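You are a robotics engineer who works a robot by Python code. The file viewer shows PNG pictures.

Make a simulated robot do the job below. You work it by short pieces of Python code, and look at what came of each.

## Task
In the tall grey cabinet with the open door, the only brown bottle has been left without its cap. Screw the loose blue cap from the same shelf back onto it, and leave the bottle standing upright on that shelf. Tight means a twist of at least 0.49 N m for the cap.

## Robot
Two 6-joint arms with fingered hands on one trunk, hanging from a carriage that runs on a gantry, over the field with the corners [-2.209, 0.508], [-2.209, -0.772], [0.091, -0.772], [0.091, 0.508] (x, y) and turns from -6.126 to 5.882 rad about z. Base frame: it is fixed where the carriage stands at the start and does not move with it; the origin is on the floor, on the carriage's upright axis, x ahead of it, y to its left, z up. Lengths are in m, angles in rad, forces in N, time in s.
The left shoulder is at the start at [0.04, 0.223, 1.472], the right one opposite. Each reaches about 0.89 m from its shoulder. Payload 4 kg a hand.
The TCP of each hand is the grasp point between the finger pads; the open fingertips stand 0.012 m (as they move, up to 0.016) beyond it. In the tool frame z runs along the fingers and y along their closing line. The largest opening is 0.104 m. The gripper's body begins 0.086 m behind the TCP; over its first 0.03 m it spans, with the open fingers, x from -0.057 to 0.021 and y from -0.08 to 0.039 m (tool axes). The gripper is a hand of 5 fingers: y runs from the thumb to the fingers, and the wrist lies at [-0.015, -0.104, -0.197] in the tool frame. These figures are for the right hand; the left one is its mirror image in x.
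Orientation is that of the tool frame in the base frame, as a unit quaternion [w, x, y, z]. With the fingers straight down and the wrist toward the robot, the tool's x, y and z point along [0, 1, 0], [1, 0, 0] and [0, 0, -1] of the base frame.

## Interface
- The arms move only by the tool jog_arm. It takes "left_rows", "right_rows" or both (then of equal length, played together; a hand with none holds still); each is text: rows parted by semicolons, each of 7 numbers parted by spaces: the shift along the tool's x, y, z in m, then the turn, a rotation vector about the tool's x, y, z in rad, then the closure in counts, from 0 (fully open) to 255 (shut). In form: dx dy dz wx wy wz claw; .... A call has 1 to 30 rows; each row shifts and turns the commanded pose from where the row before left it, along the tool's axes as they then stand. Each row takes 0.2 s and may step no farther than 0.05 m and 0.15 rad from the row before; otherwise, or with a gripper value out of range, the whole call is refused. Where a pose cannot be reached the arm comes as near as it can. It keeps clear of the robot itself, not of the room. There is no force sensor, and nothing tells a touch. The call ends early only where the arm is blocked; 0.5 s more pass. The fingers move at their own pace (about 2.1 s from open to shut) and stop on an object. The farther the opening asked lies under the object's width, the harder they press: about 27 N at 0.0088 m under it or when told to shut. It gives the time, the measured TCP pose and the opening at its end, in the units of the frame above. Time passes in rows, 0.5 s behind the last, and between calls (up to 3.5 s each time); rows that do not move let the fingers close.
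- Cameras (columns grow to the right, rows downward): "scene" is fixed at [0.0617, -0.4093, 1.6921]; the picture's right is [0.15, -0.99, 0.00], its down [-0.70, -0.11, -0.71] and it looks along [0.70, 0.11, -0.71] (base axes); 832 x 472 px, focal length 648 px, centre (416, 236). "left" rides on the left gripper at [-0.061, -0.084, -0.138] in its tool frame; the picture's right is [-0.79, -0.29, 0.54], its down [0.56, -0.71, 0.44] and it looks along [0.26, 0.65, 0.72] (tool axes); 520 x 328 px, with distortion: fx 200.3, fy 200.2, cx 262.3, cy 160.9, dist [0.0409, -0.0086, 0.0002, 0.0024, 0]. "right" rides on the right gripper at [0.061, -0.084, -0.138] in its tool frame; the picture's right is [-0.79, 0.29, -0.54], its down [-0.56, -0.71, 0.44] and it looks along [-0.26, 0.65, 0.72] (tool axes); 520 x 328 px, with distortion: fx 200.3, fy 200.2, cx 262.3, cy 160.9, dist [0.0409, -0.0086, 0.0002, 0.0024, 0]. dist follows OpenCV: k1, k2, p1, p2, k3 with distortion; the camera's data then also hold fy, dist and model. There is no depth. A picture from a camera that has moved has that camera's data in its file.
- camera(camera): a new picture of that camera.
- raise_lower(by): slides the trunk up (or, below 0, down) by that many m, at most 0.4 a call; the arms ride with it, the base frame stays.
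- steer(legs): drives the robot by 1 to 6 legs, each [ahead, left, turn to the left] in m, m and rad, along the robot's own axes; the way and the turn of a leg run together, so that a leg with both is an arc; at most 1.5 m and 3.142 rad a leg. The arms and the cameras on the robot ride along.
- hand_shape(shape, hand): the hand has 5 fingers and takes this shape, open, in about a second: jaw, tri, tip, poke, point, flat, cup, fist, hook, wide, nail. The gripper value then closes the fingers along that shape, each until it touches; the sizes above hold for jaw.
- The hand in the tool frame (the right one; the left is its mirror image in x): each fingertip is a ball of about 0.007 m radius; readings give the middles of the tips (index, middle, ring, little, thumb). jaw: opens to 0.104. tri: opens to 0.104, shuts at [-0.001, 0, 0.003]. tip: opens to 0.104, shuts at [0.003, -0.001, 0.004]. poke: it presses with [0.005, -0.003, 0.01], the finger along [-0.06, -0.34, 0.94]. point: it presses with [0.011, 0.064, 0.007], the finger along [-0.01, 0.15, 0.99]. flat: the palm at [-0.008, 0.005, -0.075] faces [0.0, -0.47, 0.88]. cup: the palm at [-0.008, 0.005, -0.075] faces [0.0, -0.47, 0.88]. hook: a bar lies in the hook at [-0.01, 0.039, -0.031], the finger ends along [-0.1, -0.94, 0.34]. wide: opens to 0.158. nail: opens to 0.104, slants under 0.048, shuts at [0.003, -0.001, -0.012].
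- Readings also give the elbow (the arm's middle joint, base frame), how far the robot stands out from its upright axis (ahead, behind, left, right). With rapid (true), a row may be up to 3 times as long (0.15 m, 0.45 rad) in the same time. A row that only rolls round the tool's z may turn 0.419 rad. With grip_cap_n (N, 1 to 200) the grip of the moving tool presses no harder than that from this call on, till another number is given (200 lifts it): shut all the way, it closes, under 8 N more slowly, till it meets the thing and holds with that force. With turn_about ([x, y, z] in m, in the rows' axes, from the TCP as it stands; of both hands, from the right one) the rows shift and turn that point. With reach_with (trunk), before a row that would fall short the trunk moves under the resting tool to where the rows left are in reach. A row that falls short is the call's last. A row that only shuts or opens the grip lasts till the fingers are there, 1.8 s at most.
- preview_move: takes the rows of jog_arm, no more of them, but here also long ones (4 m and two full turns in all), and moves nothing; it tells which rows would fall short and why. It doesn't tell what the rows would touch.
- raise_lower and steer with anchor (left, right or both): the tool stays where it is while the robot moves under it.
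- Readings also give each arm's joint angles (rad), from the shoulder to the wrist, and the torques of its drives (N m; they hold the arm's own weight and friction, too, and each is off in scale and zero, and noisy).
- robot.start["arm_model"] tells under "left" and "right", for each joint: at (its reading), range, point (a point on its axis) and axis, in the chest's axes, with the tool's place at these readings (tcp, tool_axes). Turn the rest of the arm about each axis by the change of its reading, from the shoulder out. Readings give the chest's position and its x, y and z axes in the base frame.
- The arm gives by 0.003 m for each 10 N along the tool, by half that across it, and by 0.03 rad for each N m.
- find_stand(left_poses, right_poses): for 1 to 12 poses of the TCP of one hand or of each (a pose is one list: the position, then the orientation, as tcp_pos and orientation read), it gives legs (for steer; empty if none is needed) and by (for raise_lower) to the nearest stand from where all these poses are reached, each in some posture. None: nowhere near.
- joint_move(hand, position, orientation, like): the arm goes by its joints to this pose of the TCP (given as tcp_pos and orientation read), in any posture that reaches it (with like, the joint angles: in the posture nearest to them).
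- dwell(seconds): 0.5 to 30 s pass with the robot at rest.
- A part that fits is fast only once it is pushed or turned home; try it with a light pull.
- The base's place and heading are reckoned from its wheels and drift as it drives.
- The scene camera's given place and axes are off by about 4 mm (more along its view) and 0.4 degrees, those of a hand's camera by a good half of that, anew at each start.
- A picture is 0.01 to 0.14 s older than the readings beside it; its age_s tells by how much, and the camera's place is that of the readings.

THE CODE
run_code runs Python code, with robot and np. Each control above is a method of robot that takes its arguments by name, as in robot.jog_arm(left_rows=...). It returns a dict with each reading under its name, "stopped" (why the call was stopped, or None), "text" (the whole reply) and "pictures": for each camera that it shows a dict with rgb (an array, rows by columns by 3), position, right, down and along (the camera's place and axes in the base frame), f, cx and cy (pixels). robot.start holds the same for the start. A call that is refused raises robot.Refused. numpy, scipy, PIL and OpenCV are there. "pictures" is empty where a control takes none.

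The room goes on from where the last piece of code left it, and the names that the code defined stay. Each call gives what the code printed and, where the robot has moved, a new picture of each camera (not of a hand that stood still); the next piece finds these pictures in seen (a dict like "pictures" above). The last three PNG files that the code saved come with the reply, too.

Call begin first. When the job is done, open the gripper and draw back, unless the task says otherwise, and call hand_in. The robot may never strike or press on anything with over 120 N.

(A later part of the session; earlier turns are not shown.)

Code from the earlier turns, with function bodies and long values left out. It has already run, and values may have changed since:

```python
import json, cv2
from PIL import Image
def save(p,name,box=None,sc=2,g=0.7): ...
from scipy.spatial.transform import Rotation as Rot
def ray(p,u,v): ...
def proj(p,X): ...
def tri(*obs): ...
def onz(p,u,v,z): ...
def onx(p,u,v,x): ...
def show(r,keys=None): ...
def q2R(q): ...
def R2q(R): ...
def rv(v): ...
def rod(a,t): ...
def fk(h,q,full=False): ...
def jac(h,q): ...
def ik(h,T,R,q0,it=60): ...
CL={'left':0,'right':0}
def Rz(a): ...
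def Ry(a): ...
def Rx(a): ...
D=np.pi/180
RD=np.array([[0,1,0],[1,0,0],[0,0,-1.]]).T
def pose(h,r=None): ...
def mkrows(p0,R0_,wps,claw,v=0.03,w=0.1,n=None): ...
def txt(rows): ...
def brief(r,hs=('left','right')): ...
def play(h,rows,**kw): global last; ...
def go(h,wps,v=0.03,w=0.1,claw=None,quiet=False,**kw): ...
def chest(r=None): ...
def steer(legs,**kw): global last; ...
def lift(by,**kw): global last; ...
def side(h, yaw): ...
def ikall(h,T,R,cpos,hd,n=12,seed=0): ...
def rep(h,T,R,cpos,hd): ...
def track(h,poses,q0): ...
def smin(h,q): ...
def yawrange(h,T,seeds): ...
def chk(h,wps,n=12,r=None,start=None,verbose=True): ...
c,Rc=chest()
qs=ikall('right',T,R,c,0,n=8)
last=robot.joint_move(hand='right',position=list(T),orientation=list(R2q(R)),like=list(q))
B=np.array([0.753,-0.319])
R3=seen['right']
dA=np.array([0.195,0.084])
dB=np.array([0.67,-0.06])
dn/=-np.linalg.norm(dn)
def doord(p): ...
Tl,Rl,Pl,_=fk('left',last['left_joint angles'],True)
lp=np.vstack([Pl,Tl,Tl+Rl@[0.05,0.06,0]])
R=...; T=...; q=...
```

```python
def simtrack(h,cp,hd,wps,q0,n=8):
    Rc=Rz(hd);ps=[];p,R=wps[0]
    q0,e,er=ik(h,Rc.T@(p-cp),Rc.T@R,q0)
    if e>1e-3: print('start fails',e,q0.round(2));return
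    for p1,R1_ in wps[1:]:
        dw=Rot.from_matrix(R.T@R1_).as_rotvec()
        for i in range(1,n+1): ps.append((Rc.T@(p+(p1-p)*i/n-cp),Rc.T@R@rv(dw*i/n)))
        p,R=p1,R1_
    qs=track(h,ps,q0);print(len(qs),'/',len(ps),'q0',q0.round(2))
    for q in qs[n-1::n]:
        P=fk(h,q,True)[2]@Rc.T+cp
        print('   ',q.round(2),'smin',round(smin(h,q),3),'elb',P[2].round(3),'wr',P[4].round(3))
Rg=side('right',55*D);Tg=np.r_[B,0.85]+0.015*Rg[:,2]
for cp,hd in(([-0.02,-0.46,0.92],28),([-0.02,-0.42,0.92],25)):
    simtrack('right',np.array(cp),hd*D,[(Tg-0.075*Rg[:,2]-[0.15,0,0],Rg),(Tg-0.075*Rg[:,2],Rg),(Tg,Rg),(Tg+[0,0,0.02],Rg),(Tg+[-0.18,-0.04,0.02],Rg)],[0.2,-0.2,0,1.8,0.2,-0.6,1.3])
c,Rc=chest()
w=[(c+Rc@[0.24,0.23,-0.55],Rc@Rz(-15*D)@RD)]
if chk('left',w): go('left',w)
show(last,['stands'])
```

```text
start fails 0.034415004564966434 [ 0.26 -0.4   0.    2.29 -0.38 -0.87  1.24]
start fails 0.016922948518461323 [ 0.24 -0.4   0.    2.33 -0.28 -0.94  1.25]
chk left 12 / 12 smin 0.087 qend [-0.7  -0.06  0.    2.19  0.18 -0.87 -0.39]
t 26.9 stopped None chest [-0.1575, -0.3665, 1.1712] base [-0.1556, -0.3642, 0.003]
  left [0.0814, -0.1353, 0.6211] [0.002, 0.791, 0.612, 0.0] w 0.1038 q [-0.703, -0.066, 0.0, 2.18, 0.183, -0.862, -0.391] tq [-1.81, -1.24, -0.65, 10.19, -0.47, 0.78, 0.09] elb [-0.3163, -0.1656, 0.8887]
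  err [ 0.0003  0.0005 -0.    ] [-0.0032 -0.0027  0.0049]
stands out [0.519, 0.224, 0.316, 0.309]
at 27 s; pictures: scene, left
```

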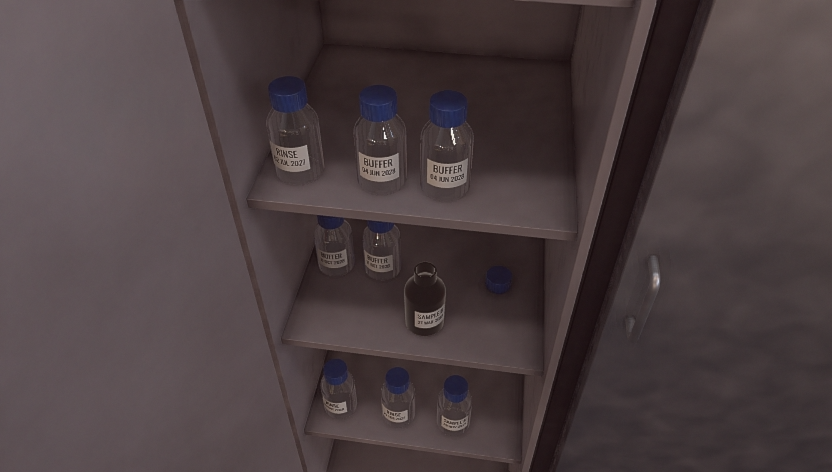

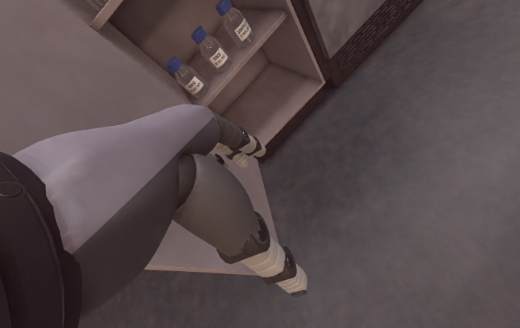

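```python
Tl,Rl,Pl,_=fk('left',last['left_joint angles'],True)
lp=np.vstack([Pl,Tl,Tl+Rl@[0.05,0.06,0]])
for cp,hd in(([-0.04,-0.42,0.93],28),([-0.05,-0.38,0.93],25),([-0.06,-0.44,0.93],32)):
    cp=np.array(cp);print(cp,hd,'door',min(abs(doord(Rz(hd*D)@p+cp)) for p in lp))
    simtrack('right',cp,hd*D,[(Tg-0.075*Rg[:,2]-[0.15,0,0],Rg),(Tg-0.075*Rg[:,2],Rg),(Tg,Rg),(Tg+[0,0,0.02],Rg),(Tg+[-0.18,-0.08,0.02],Rg)],[0.2,-0.2,0,1.8,0.2,-0.6,1.3])
```

```text
[-0.04 -0.42  0.93] 28 door 0.15173974320877548
32 / 32 q0 [ 0.23 -0.3   0.    2.29 -0.3  -0.91  1.46]
    [ 0.49  0.08  0.    1.79 -0.21 -0.74  1.79] smin 0.092 elb [ 0.279 -0.533  0.642] wr [ 0.52  -0.47   0.835]
    [ 0.65 -0.02  0.    1.5  -0.34 -0.6   1.83] smin 0.07 elb [ 0.302 -0.481  0.675] wr [ 0.563 -0.408  0.835]
    [ 0.68 -0.03  0.    1.52 -0.32 -0.65  1.81] smin 0.076 elb [ 0.309 -0.477  0.683] wr [ 0.563 -0.408  0.855]
    [ 0.28 -0.16  0.    2.31 -0.26 -1.    1.55] smin 0.089 elb [ 0.182 -0.491  0.612] wr [ 0.383 -0.488  0.855]
[-0.05 -0.38  0.93] 25 door 0.12054179141246753
32 / 32 q0 [ 0.23 -0.16  0.    2.3  -0.2  -0.94  1.53]
    [ 0.51  0.12  0.    1.77 -0.09 -0.72  1.75] smin 0.095 elb [ 0.272 -0.522  0.646] wr [ 0.52  -0.47   0.835]
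    [ 0.67  0.    0.    1.49 -0.22 -0.6   1.75] smin 0.074 elb [ 0.295 -0.466  0.678] wr [ 0.563 -0.408  0.835]
    [ 0.7   0.    0.    1.51 -0.2  -0.65  1.73] smin 0.079 elb [ 0.302 -0.462  0.686] wr [ 0.563 -0.408  0.855]
    [ 0.28 -0.02  0.    2.3  -0.15 -1.01  1.63] smin 0.087 elb [ 0.188 -0.506  0.607] wr [ 0.383 -0.488  0.855]
[-0.06 -0.44  0.93] 32 door 0.18931018883015738
32 / 32 q0 [ 0.24 -0.17  0.    2.24 -0.36 -0.9   1.63]
    [ 0.5   0.16  0.    1.74 -0.25 -0.72  1.91] smin 0.086 elb [ 0.282 -0.555  0.647] wr [ 0.52  -0.47   0.835]
    [ 0.67  0.06  0.    1.43 -0.39 -0.58  1.95] smin 0.065 elb [ 0.304 -0.498  0.681] wr [ 0.563 -0.408  0.835]
    [ 0.7   0.06  0.    1.45 -0.36 -0.63  1.91] smin 0.071 elb [ 0.311 -0.494  0.688] wr [ 0.563 -0.408  0.855]
    [ 0.29 -0.04  0.    2.26 -0.31 -0.98  1.7 ] smin 0.093 elb [ 0.191 -0.529  0.609] wr [ 0.383 -0.488  0.855]
at 27 s; pictures: none, as the robot has not moved
```

```python
def heading(r=None):
    Rc=chest(r)[1];return np.arctan2(Rc[1,0],Rc[0,0])
def drive(x,y,hd,turn_first=True):
    c,Rc=chest();h0=heading();legs=[]
    d=np.array([x-c[0],y-c[1],0])
    if turn_first:
        if abs(hd-h0)>0.01: legs.append([0,0,float(hd-h0)])
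        dl=Rz(hd if legs else h0).T@d;legs.append([float(dl[0]),float(dl[1]),0])
    else:
        dl=Rz(h0).T@d;legs.append([float(dl[0]),float(dl[1]),0])
        if abs(hd-h0)>0.01: legs.append([0,0,float(hd-h0)])
    return steer(legs)
cpA=np.array([-0.05,-0.41,0.93]);hA=28*D
Ts=Tg-0.075*Rg[:,2]-[0.17,0.01,0]
Trel=Rz(hA).T@(Ts-cpA);Rrel=Rz(hA).T@Rg
lift(-0.24)
c,Rc=chest()
w=[(c+Rc@Trel,Rc@Rrel)]
if chk('right',w):
    go('right',w)
    drive(cpA[0],cpA[1],hA)
```

```text
t 30.3 stopped None chest [-0.1566, -0.3668, 0.9353] base [-0.1556, -0.3642, 0.003]
  left [0.0824, -0.1349, 0.381] [0.001, 0.791, 0.612, 0.0] w 0.1038 q [-0.702, -0.063, 0.0, 2.176, 0.185, -0.86, -0.387] tq [-1.75, -0.22, -1.02, 9.57, -0.44, 0.92, 0.03] elb [-0.3188, -0.1663, 0.6527]
  right [0.2944, -0.4662, 0.6323] [-0.405, 0.578, 0.406, 0.58] w 0.1038 q [-0.307, -0.005, 0.0, 2.213, 1.098, -0.658, 0.567] tq [4.15, -0.44, 0.21, 7.91, 0.07, 0.46, -0.02] elb [-0.1881, -0.5871, 0.5945]
chk right 12 / 12 smin 0.07 qend [ 0.19 -0.24  0.    2.36 -0.27 -0.94  1.49]
t 32.2 stopped None chest [-0.157, -0.3666, 0.9353] base [-0.1556, -0.3642, 0.003]
  right [0.3512, -0.5619, 0.7708] [-0.26, 0.656, 0.264, 0.657] w 0.1038 q [-0.094, -0.195, 0.0, 2.402, 0.182, -0.766, 1.239] tq [6.32, -1.69, 0.28, 6.57, -0.42, 1.1, -0.1] elb [-0.1149, -0.5209, 0.5934]
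  err [-0.0365  0.0561 -0.0845] [-0.0051 -0.0027  0.2851]
t 35.4 stopped None chest [-0.0504, -0.4088, 0.9348] base [-0.0453, -0.4059, 0.487]
  left [0.0526, -0.0937, 0.3808] [0.002, 0.62, 0.785, 0.0] w 0.1038 q [-0.702, -0.063, 0.0, 2.175, 0.185, -0.859, -0.389] tq [-2.58, -0.54, -1.01, 9.85, -0.38, 0.96, 0.06] elb [-0.2864, -0.3042, 0.6551]
  right [0.4899, -0.344, 0.7704] [-0.411, 0.574, 0.412, 0.575] w 0.1038 q [-0.096, -0.197, 0.0, 2.403, 0.182, -0.768, 1.241] tq [6.87, -1.5, 0.24, 6.59, -0.48, 1.04, -0.05] elb [0.0569, -0.5267, 0.596]
at 35 s; pictures: scene, right, left
```

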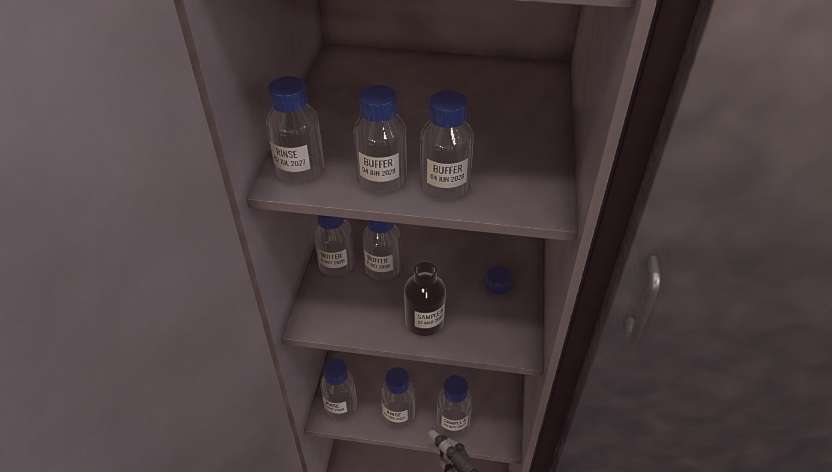

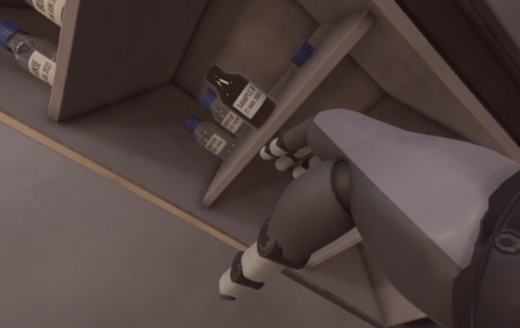

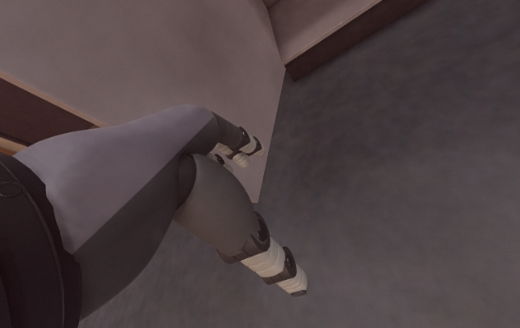

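```python
STD=('time','left_','right_','trunk travel','robot x','stands out','chest ')
def extra(r):
    for l in r['text'].split('\n'):
        if not l.startswith(STD): print('  >>',l)
def play(h,rows,**kw):
    global last
    for i in range(0,len(rows),30):
        last=robot.jog_arm(**{h+'_rows':txt(rows[i:i+30])},**kw);extra(last)
        if last['stopped'] or 'short' in last['text']: print('STOPPED',last['stopped']);break
    return last
def prev(h,wps,v=0.04,w=0.12):
    p,R=pose(h);rr=robot.preview_move(**{h+'_rows':txt(mkrows(p,R,wps,CL[h],v,w)[:30])});print(rr['text']);return rr
prev('right',[(Ts,Rg)])
prev('right',[(Ts+[0.04,-0.01,0],Rg)])
prev('right',[(Ts+[0.04,-0.01,0],Rg),(Tg-0.075*Rg[:,2],Rg),(Tg,Rg)])
R4=seen['right'];S4=seen['scene']
save(R4,'a.png',box=(170,0,400,220),sc=5)
print(proj(R4,[[0.7534,-0.3194,0.9154],[0.8677,-0.4416,0.7909],[0.683,-0.0887,0.778],[0.685,-0.526,0.776]]))
```

```text
right hand would fall short: row 1, 2, 3 (row 1: the arm would meet the robot's body; short by 0.029 m and 0.07 rad; the last pose is in reach with the trunk moved by -0.1 m; with reach_with the robot looks for a place from which the rows are in reach)
right fingertips at the last pose, as now bent (base frame): [[0.599, -0.409, 0.862], [0.6, -0.408, 0.841], [0.598, -0.412, 0.82], [0.584, -0.424, 0.796], [0.502, -0.342, 0.851]]
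every row is in reach
right fingertips at the last pose, as now bent (base frame): [[0.639, -0.419, 0.862], [0.64, -0.419, 0.841], [0.638, -0.422, 0.82], [0.624, -0.434, 0.796], [0.542, -0.352, 0.851]]
every row is in reach
right fingertips at the last pose, as now bent (base frame): [[0.812, -0.338, 0.862], [0.813, -0.337, 0.841], [0.811, -0.341, 0.82], [0.797, -0.353, 0.796], [0.715, -0.271, 0.851]]
[[204.56766382  66.76108681]
 [299.16599959  49.7743167 ]
 [198.32593872 201.49963841]
 [366.26960652   3.3578556 ]]
at 35 s; pictures: scene, a.png
```

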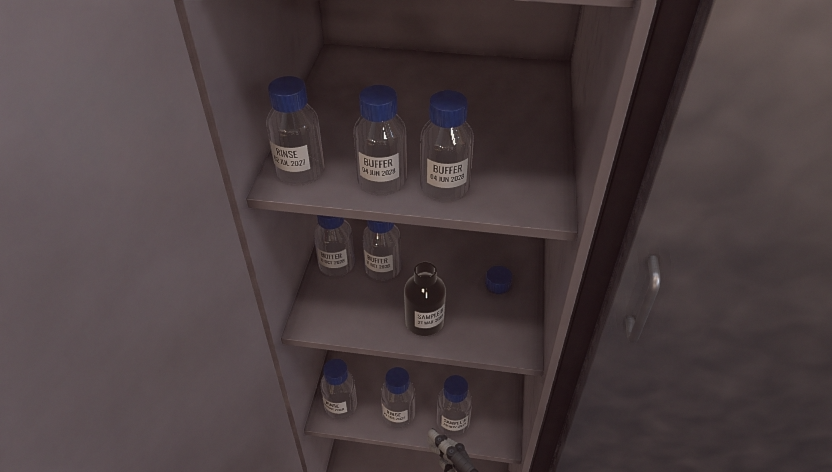

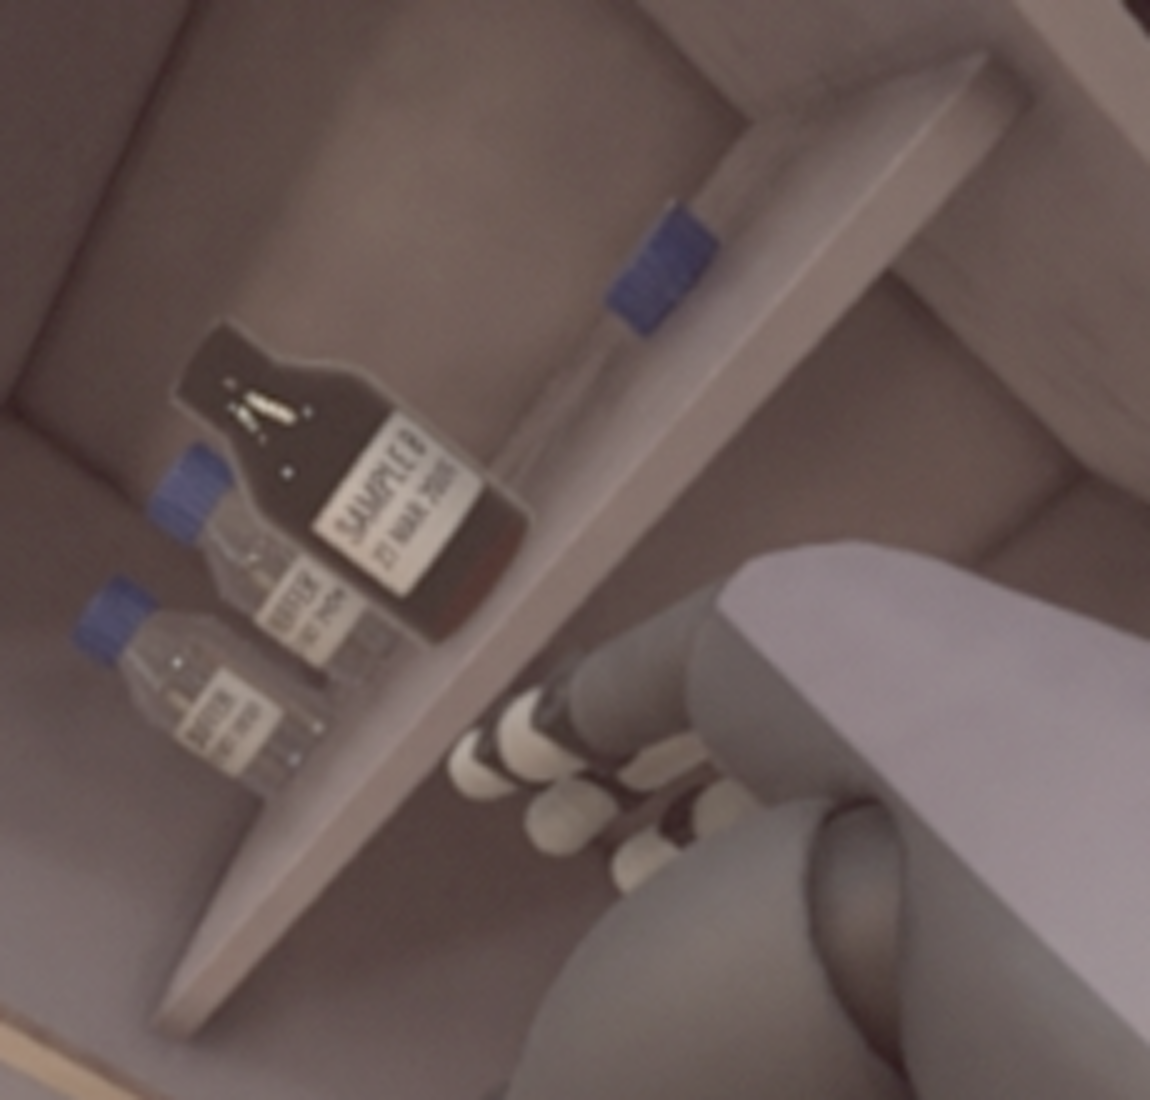

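```python
def rect(p,target,f=700,size=(900,900),up=(0,0,1),level=False):
    o=np.array(p['position']);a=np.array(target,float)-o
    a0=a.copy()
    if level: a[2]=0
    a/=np.linalg.norm(a);rt=np.cross(a,up);rt/=np.linalg.norm(rt);dn_=np.cross(a,rt)
    W,H=size;cx=W/2;cy=H/2-f*(a0@dn_)/(a0@a)
    u,v=np.meshgrid(np.arange(W),np.arange(H))
    dirs=a+((u-cx)/f)[...,None]*rt+((v-cy)/f)[...,None]*dn_
    uv=proj(p,o+dirs.reshape(-1,3)).reshape(H,W,2).astype(np.float32)
    uv[(dirs@p['along'])/np.linalg.norm(dirs,axis=2)<0.35]=-10
    im=cv2.remap(p['rgb'],uv[...,0],uv[...,1],cv2.INTER_CUBIC)
    return dict(rgb=im,position=o,right=rt,down=dn_,along=a,f=f,cx=cx,cy=cy)
def cam(n): return robot.camera(camera=n)['pictures'][n]
go('right',[(Ts+[0.04,-0.01,0],Rg)])
R5=cam('right')
go('right',[(Ts+[0.04,0.12,0.03],side('right',45*D))])
R6=cam('right')
V4,V5,V6=[rect(p,[0.753,-0.319,0.84],f=1200,level=True) for p in(R4,R5,R6)]
save(V4,'a.png',sc=1);save(V5,'b.png',sc=1);save(V6,'c.png',sc=1)
```

```text
>> right joints allow a turn about the tool's z of: [1.222, -0.698]
t 36.9 stopped None chest [-0.0502, -0.4091, 0.9348] base [-0.0452, -0.406, 0.487]
  right [0.5893, -0.3888, 0.8518] [-0.325, 0.629, 0.326, 0.627] w 0.1038 q [0.229, -0.038, 0.0, 2.246, -0.236, -0.911, 1.677] tq [11.35, 0.63, 0.16, 5.44, -0.86, 1.17, -0.07] elb [0.1804, -0.5245, 0.6038]
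  err [ 0.0007 -0.0007  0.0018] [-0.0026  0.0019 -0.0036]
  >> right hand out of reach, approached as far as the arm can: row 2 (row 2: the arm would meet the robot's body; short by 0.026 m and 0.035 rad)
  >> right joints allow a turn about the tool's z of: [1.396, -0.873]
STOPPED None
t 37.9 stopped None chest [-0.0496, -0.4087, 0.9336] base [-0.0451, -0.4061, 0.487]
  right [0.5888, -0.3635, 0.8569] [-0.316, 0.632, 0.318, 0.632] w 0.1038 q [0.278, -0.188, 0.0, 2.208, -0.325, -0.899, 1.588] tq [11.59, -0.63, 0.37, 5.46, -0.64, 1.06, -0.03] elb [0.1694, -0.4742, 0.6163]
  err [ 0.0002 -0.1054 -0.0231] [-0.0026 -0.0011  0.1444]
at 38 s; pictures: scene, right, a.png, b.png, c.png
```

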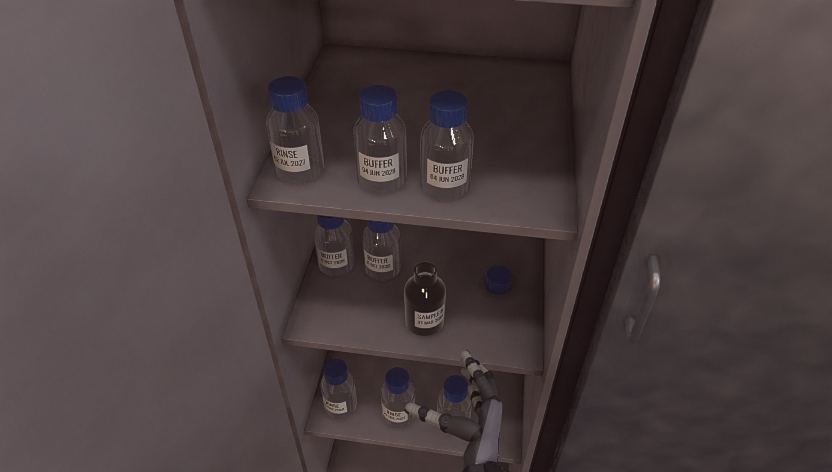

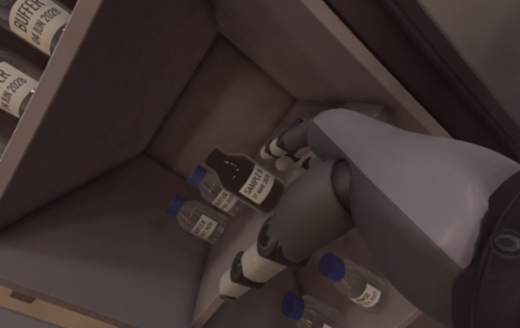

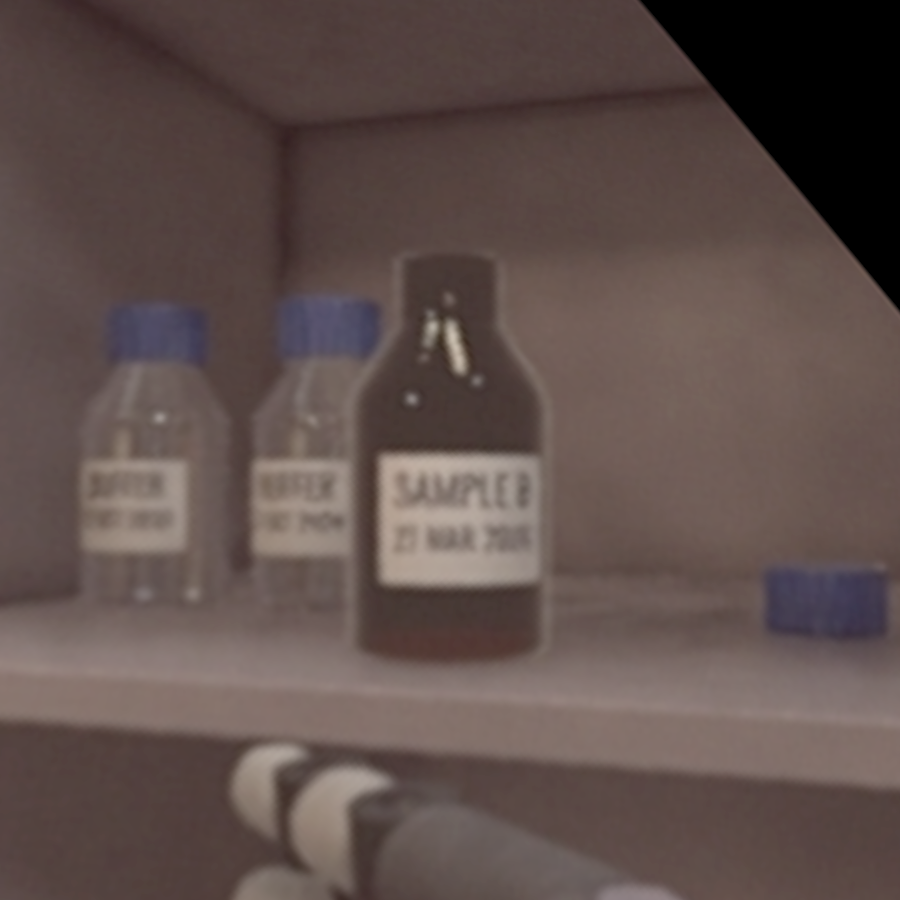

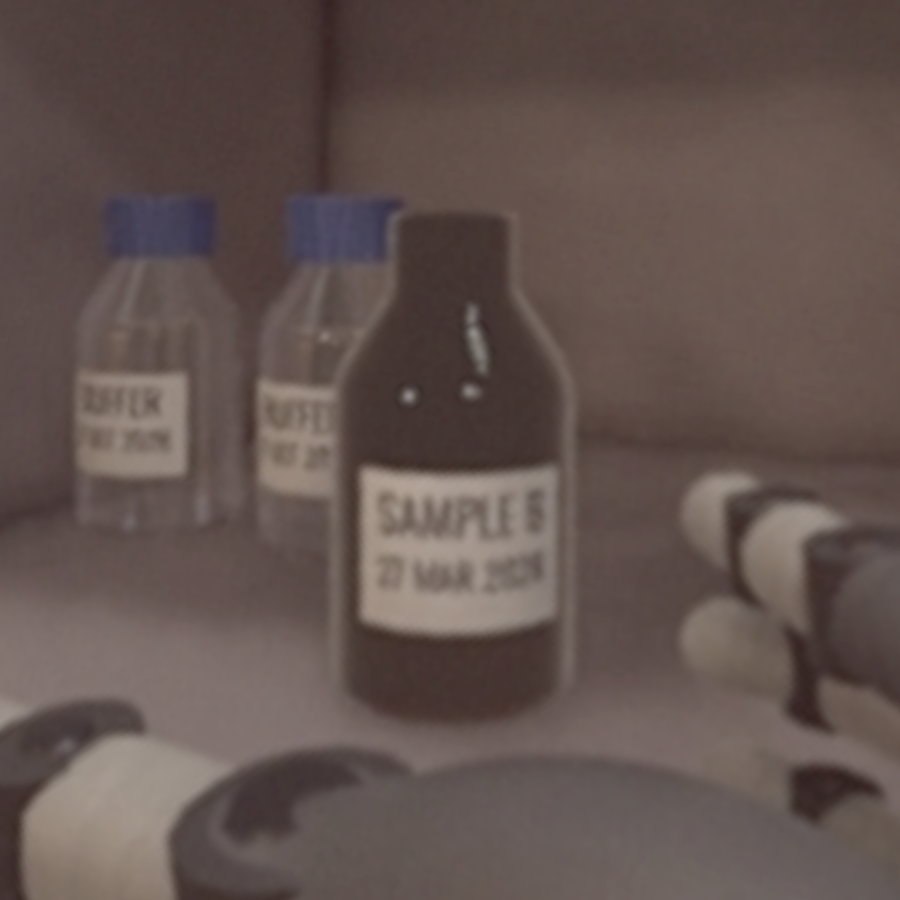

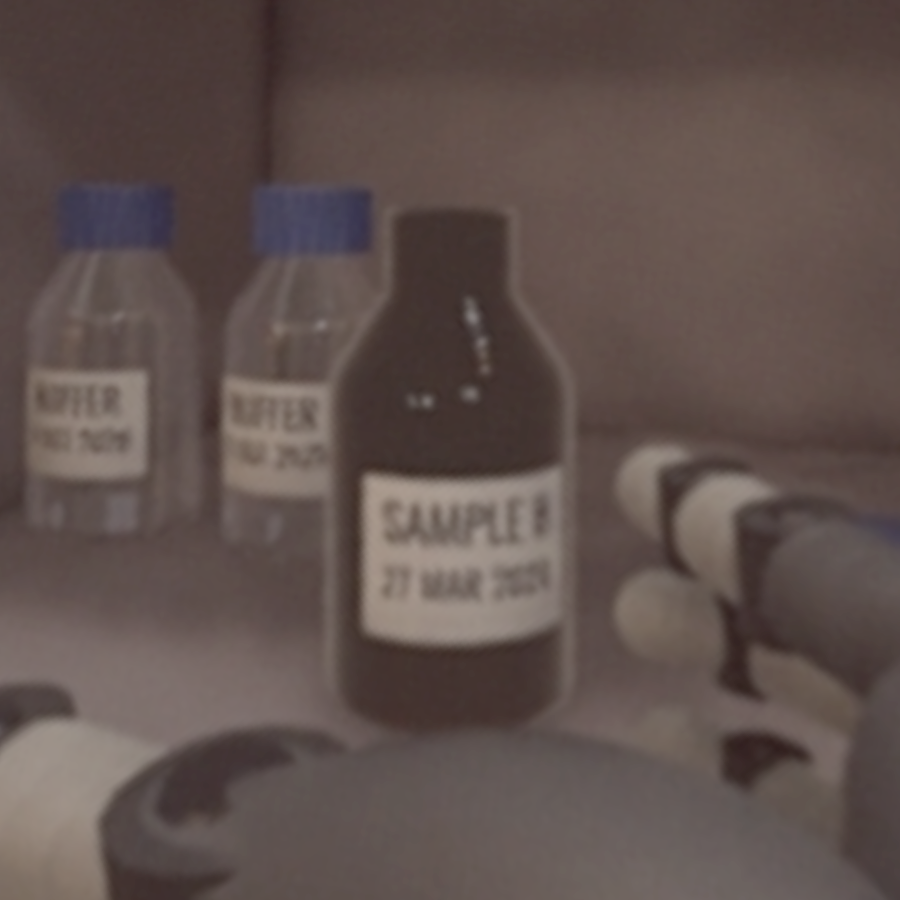

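```python
print([v['position'] for v in(V4,V5,V6)])
print('lab TL',tri((V4,378,453),(V5,360,465),(V6,364,472)))
print('lab BL',tri((V4,379,583),(V5,362,620),(V6,364,631)))
print('mouth',tri((V4,450,257),(V5,453,212),(V6,452,208)))
def vz(V,u,v,Bxy):
    o,d=ray(V,u,v);t=(Bxy-o[:2])@d[:2]/(d[:2]@d[:2]);return (o+t*d).round(4)
for V,w_,wn,vs in((V4,204,112,(257,322,400,650)),(V5,246,132,(212,285,385,690)),(V6,252,136,(208,285,385,700))):
    dist=np.linalg.norm(B-V['position'][:2]);print('dist',dist.round(4),'diam',2*dist*np.sin(np.arctan(w_/2400)),wn*dist/1200,[vz(V,451,v,B)[2] for v in vs])
S6=cam('scene')
def tips(h,r=None):
    r=r or last;p,R=pose(h,r);return np.array(r[h+'_fingertips'])@R.T+p
def mark(p,X,name,box=None,sc=4,g=0.7,rad=3):
    im=p['rgb'];box=box or (0,0,im.shape[1],im.shape[0])
    im=(255*(im[box[1]:box[3],box[0]:box[2]]/255.)**g).astype(np.uint8)
    im=cv2.resize(im,None,fx=sc,fy=sc,interpolation=cv2.INTER_CUBIC)
    for u,v in proj(p,X):
        if abs(u)<5000 and abs(v)<5000: cv2.circle(im,(int(round((u-box[0]+.5)*sc-.5)),int(round((v-box[1]+.5)*sc-.5))),rad,(0,255,0),-1)
    Image.fromarray(im).save(name)
mark(S6,tips('right'),'a.png',box=(380,240,560,440),sc=6)
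mark(R6,tips('right'),'b.png',box=(190,100,350,320),sc=6)
```

```text
[array([ 0.3651, -0.4467,  0.8316]), array([ 0.4395, -0.4522,  0.9114]), array([ 0.4392, -0.4237,  0.9167])]
lab TL (array([ 0.7293, -0.3026,  0.8387]), [0.0005, 0.0005, 0.0007])
lab BL (array([ 0.7316, -0.302 ,  0.7961]), [0.0004, 0.0002, 0.0004])
mouth (array([ 0.7597, -0.3171,  0.907 ]), [0.0003, 0.0005, 0.0005])
dist 0.4084 diam 0.0691750457481273 0.03811540674203952 [np.float64(0.9057), np.float64(0.8836), np.float64(0.857), np.float64(0.7719)]
dist 0.3406 diam 0.06946390484799526 0.037468604577699446 [np.float64(0.9076), np.float64(0.8868), np.float64(0.8585), np.float64(0.7719)]
dist 0.3308 diam 0.06908942326300653 0.03749133302511396 [np.float64(0.9067), np.float64(0.8855), np.float64(0.8579), np.float64(0.7711)]
at 38 s; pictures: a.png, b.png
```

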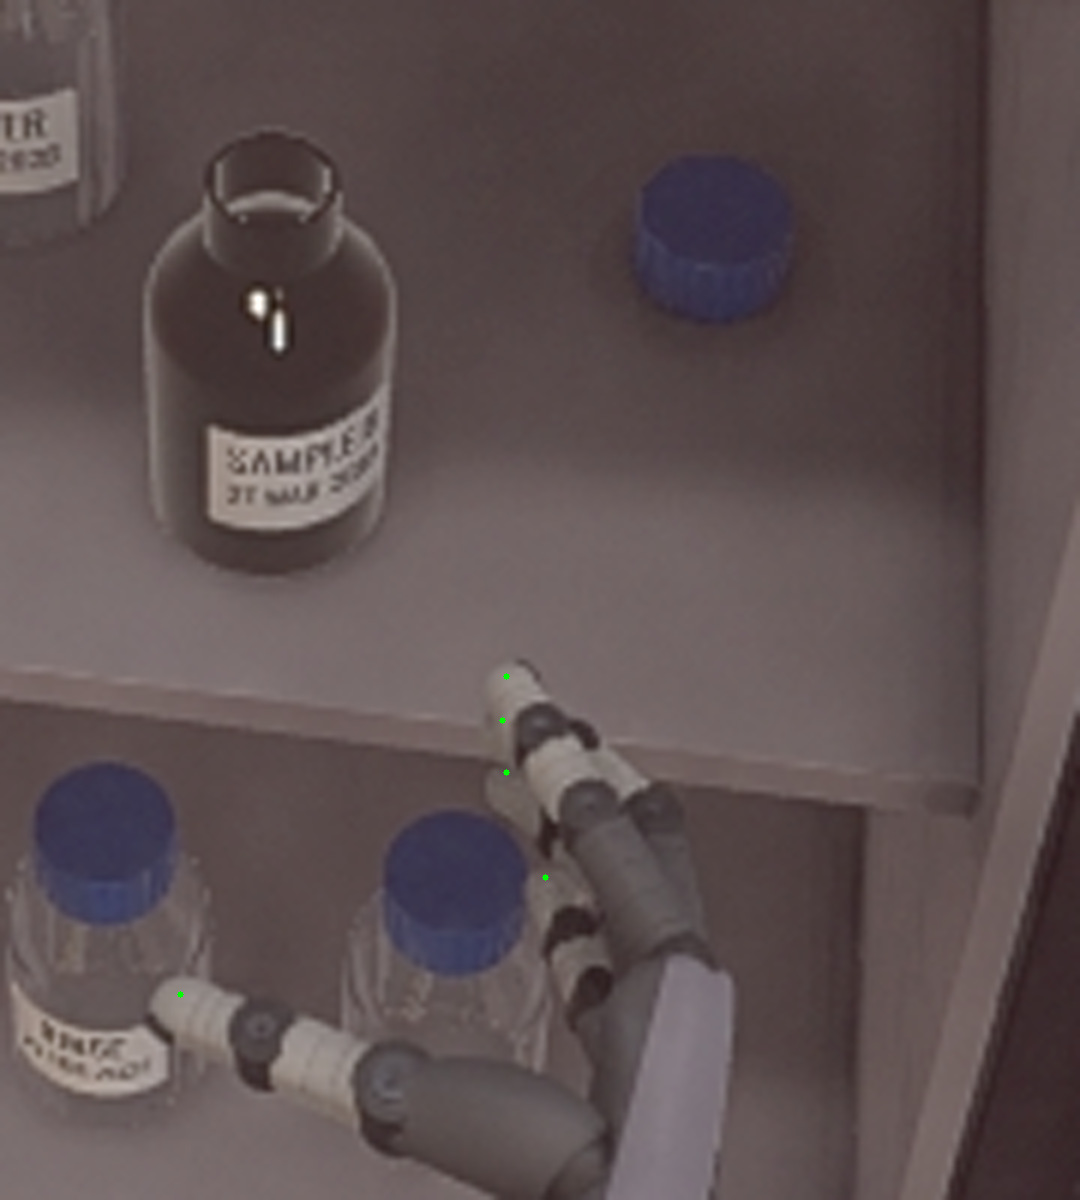

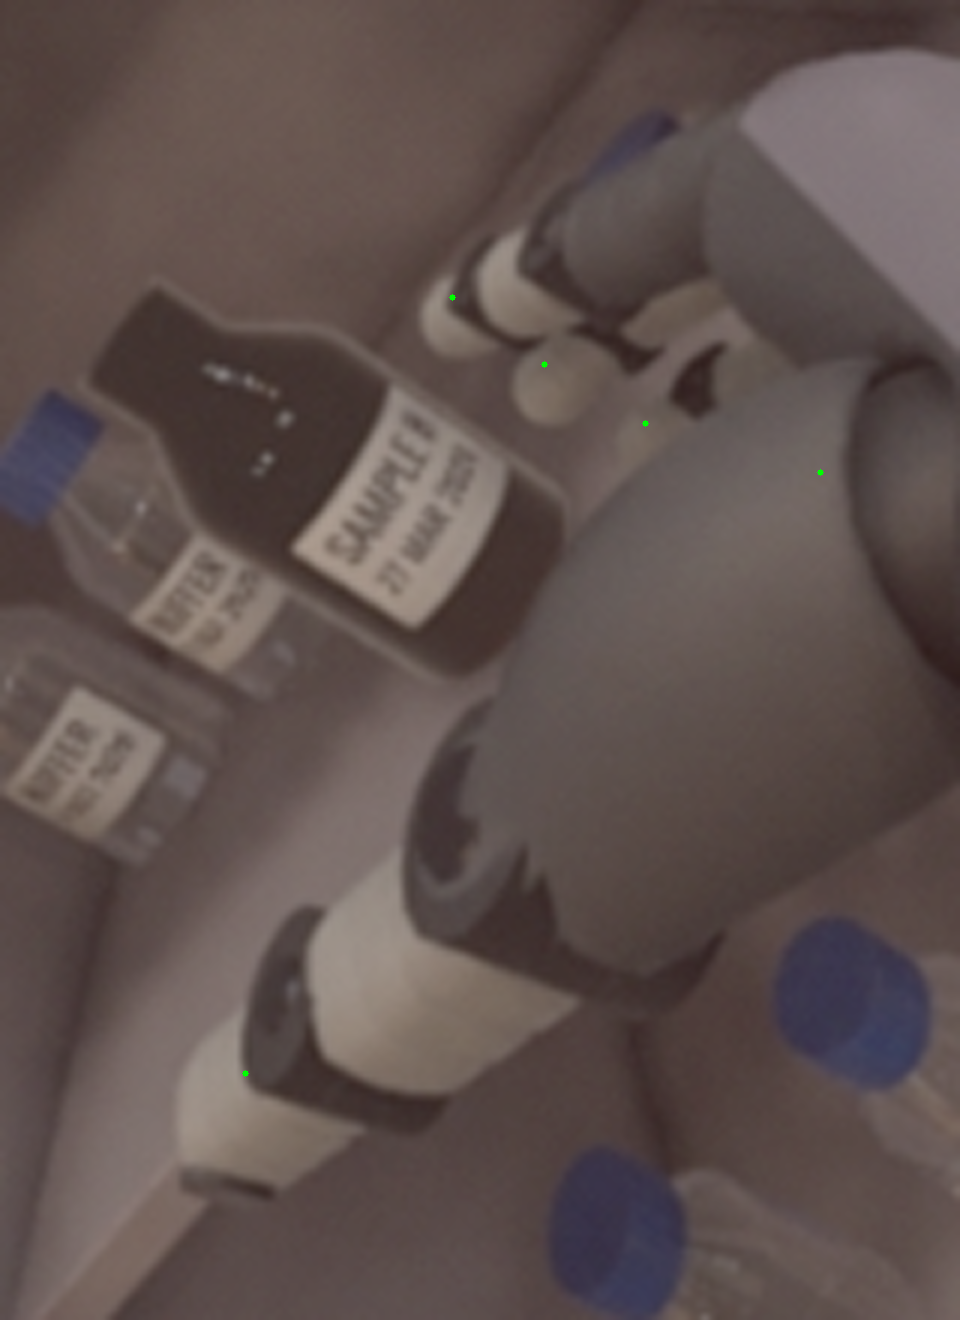

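```python
B=np.array([0.758,-0.321])
Tg=np.r_[B,0.843]+0.015*Rg[:,2]
w=[(Tg-0.075*Rg[:,2]+[-0.06,-0.01,0.008],Rg),(Tg-0.075*Rg[:,2]+[0,0,0.006],Rg)]
go('right',w,v=0.015)
R7=cam('right');S7=cam('scene')
V7=rect(R7,[0.758,-0.321,0.84],f=800,level=True)
save(V7,'a.png',sc=1);mark(S7,tips('right'),'b.png',box=(360,220,580,440),sc=5)
```

```text
>> right joints allow a turn about the tool's z of: [1.571, -0.524]
t 40.6 stopped None chest [-0.0494, -0.4089, 0.9336] base [-0.0451, -0.406, 0.487]
  right [0.7235, -0.37, 0.8485] [-0.327, 0.626, 0.328, 0.627] w 0.1038 q [0.494, 0.136, 0.0, 1.752, -0.168, -0.7, 1.819] tq [17.13, 2.75, 0.4, 6.67, -1.08, 0.94, -0.01] elb [0.2784, -0.5397, 0.6446]
  err [-0.0001  0.0001 -0.0005] [-0.0006 -0.0019  0.0034]
at 41 s; pictures: scene, right, a.png, b.png
```

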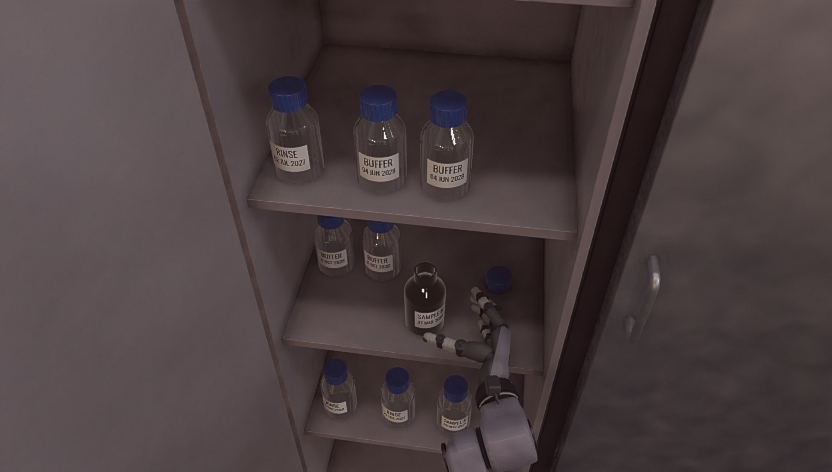

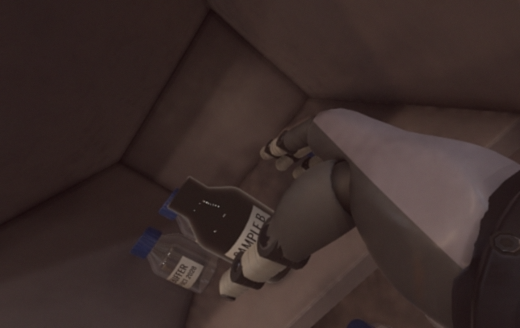

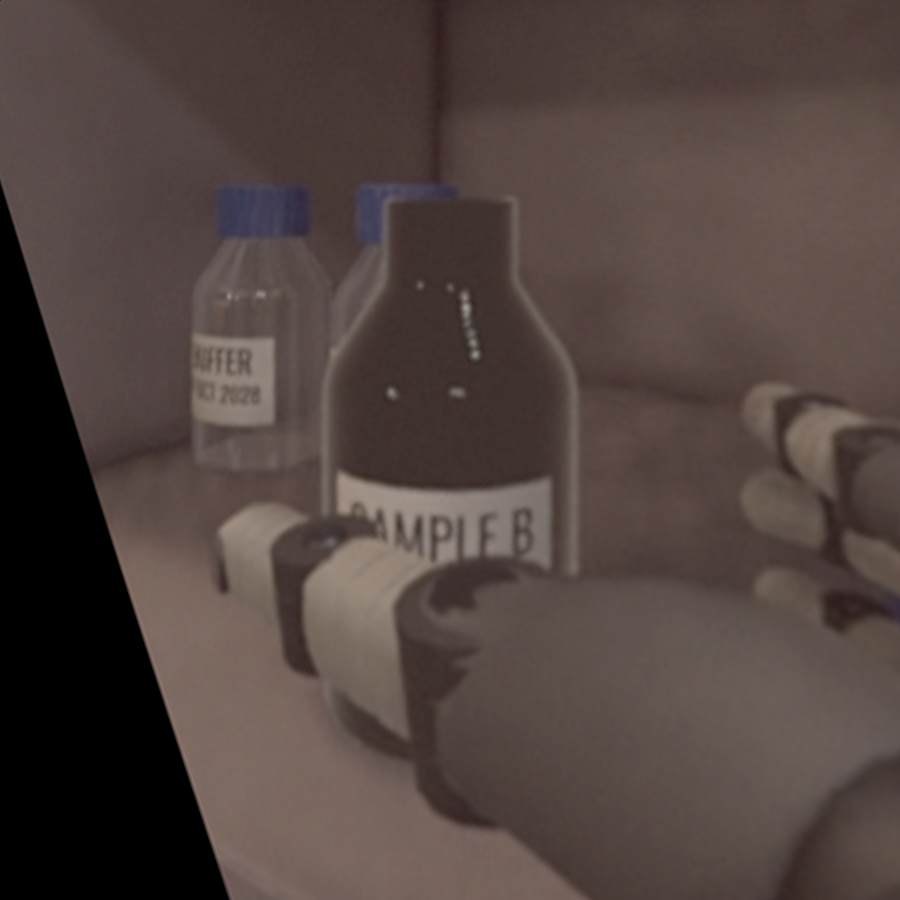

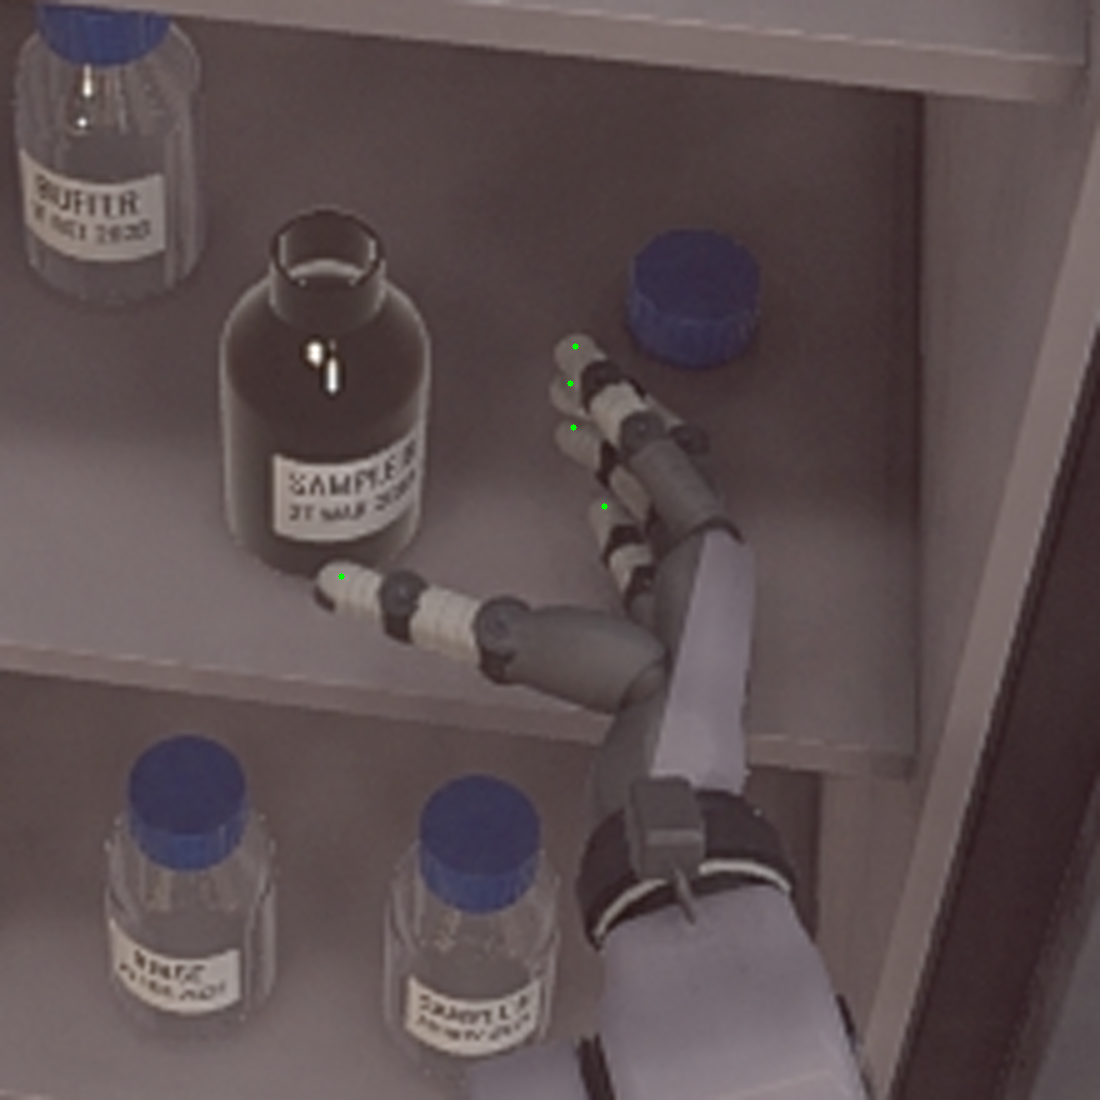

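```python
go('right',[(Tg-0.04*Rg[:,2],Rg),(Tg,Rg)],v=0.01)
R8=cam('right');S8=cam('scene')
V8=rect(R8,[0.758,-0.321,0.85],f=600,level=True)
save(V8,'a.png',sc=1);mark(S8,tips('right'),'b.png',box=(360,220,580,440),sc=5)
print(last['right_fingertips'])
```

```text
>> right joints allow a turn about the tool's z of: [1.92, -0.349]
t 42.8 stopped None chest [-0.0496, -0.409, 0.9336] base [-0.0451, -0.406, 0.487]
  right [0.767, -0.3096, 0.844] [-0.326, 0.627, 0.327, 0.627] w 0.1038 q [0.658, 0.023, 0.0, 1.445, -0.305, -0.555, 1.85] tq [19.14, 1.56, 0.34, 7.31, -1.04, 0.95, -0.04] elb [0.3011, -0.4821, 0.681]
  err [ 0.0004 -0.0009  0.001 ] [-0.0013 -0.0007  0.0003]
[[0.011, 0.0584, 0.0032], [-0.0099, 0.059, 0.0039], [-0.0312, 0.0593, 0.0011], [-0.0546, 0.0549, -0.0181], [-0.0006, -0.0587, 0.0017]]
at 43 s; pictures: scene, right, a.png, b.png
```

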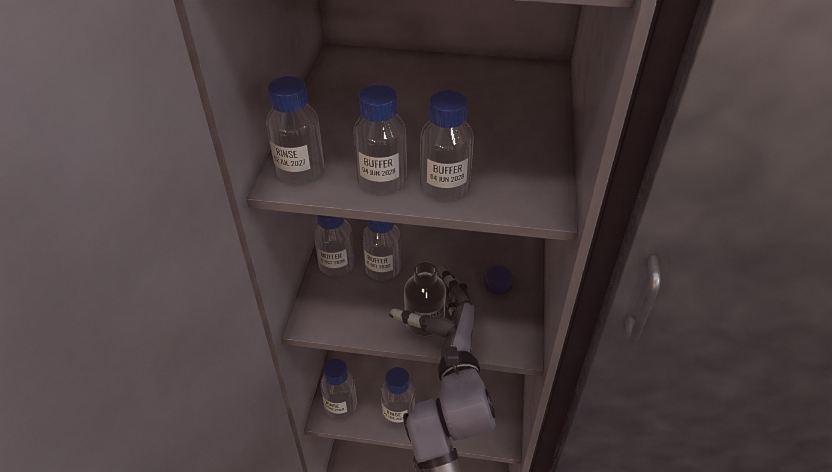

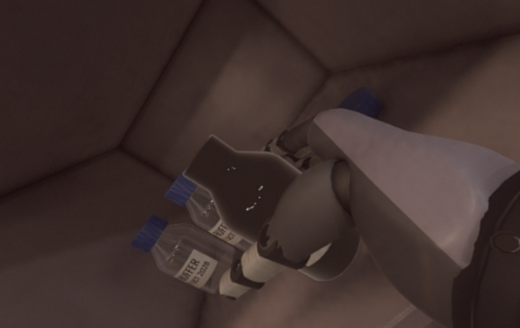

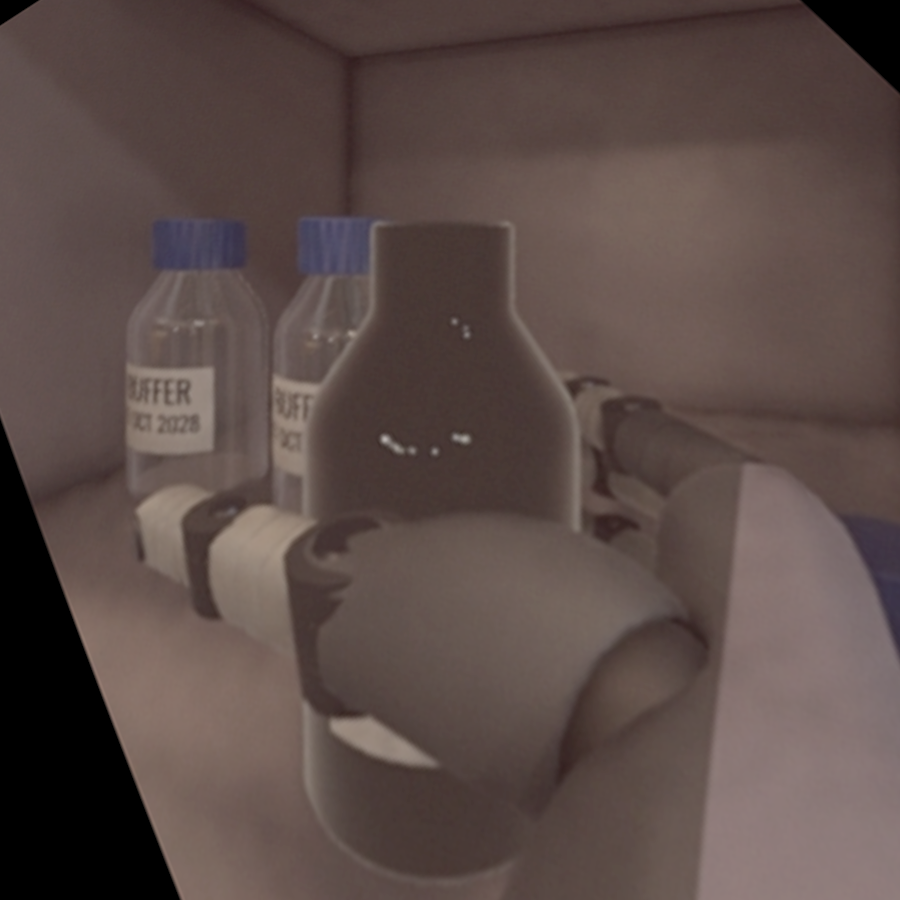

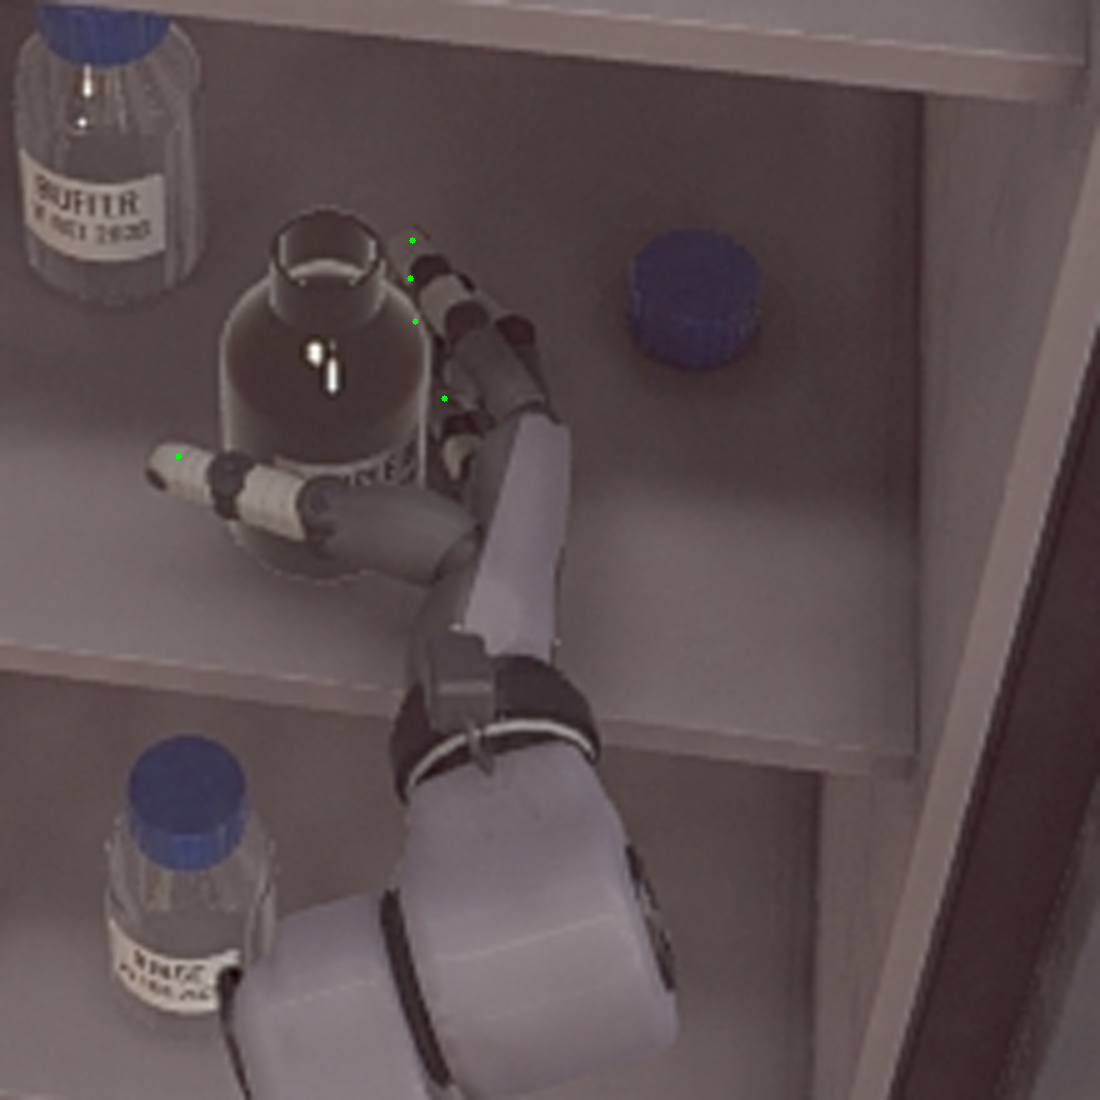

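```python
def grip(h,claw,n=1,**kw):
    CL[h]=claw
    r=play(h,[np.r_[np.zeros(6),claw]]*n,**kw);brief(r,(h,));print('  tips',r[h+'_fingertips']);return r
grip('right',70)
grip('right',255,n=3,grip_cap_n=6)
R9=cam('right');S9=cam('scene')
V9=rect(R9,[0.758,-0.321,0.85],f=600,level=True)
save(V9,'a.png',sc=1);mark(S9,tips('right'),'b.png',box=(360,220,580,440),sc=5)
```

```text
>> right joints allow a turn about the tool's z of: [1.92, -0.349]
t 44.5 stopped None chest [-0.0495, -0.4089, 0.9336] base [-0.0451, -0.406, 0.487]
  right [0.767, -0.3097, 0.8439] [-0.326, 0.627, 0.327, 0.627] w 0.0745 q [0.658, 0.023, 0.0, 1.447, -0.305, -0.557, 1.85] tq [19.36, 1.44, 0.28, 7.18, -1.03, 1.03, -0.04] elb [0.3011, -0.4821, 0.681]
  tips [[0.0102, 0.0441, 0.0041], [-0.0098, 0.0449, 0.0047], [-0.0305, 0.0448, -0.0002], [-0.0528, 0.0452, -0.0135], [0.0003, -0.0455, 0.0023]]
  >> right joints allow a turn about the tool's z of: [1.92, -0.349]
t 45.9 stopped None chest [-0.0496, -0.4088, 0.9336] base [-0.0452, -0.406, 0.487]
  right [0.7669, -0.3096, 0.844] [-0.326, 0.627, 0.327, 0.627] w 0.0603 q [0.658, 0.023, 0.0, 1.447, -0.305, -0.557, 1.85] tq [18.98, 1.16, 0.44, 7.19, -1.06, 0.87, -0.02] elb [0.3011, -0.4821, 0.681]
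  tips [[0.0095, 0.0371, 0.0046], [-0.0092, 0.037, 0.0045], [-0.0293, 0.0383, 0.0007], [-0.0518, 0.0401, -0.0122], [-0.0001, -0.038, 0.003]]
at 46 s; pictures: scene, right, a.png, b.png
```

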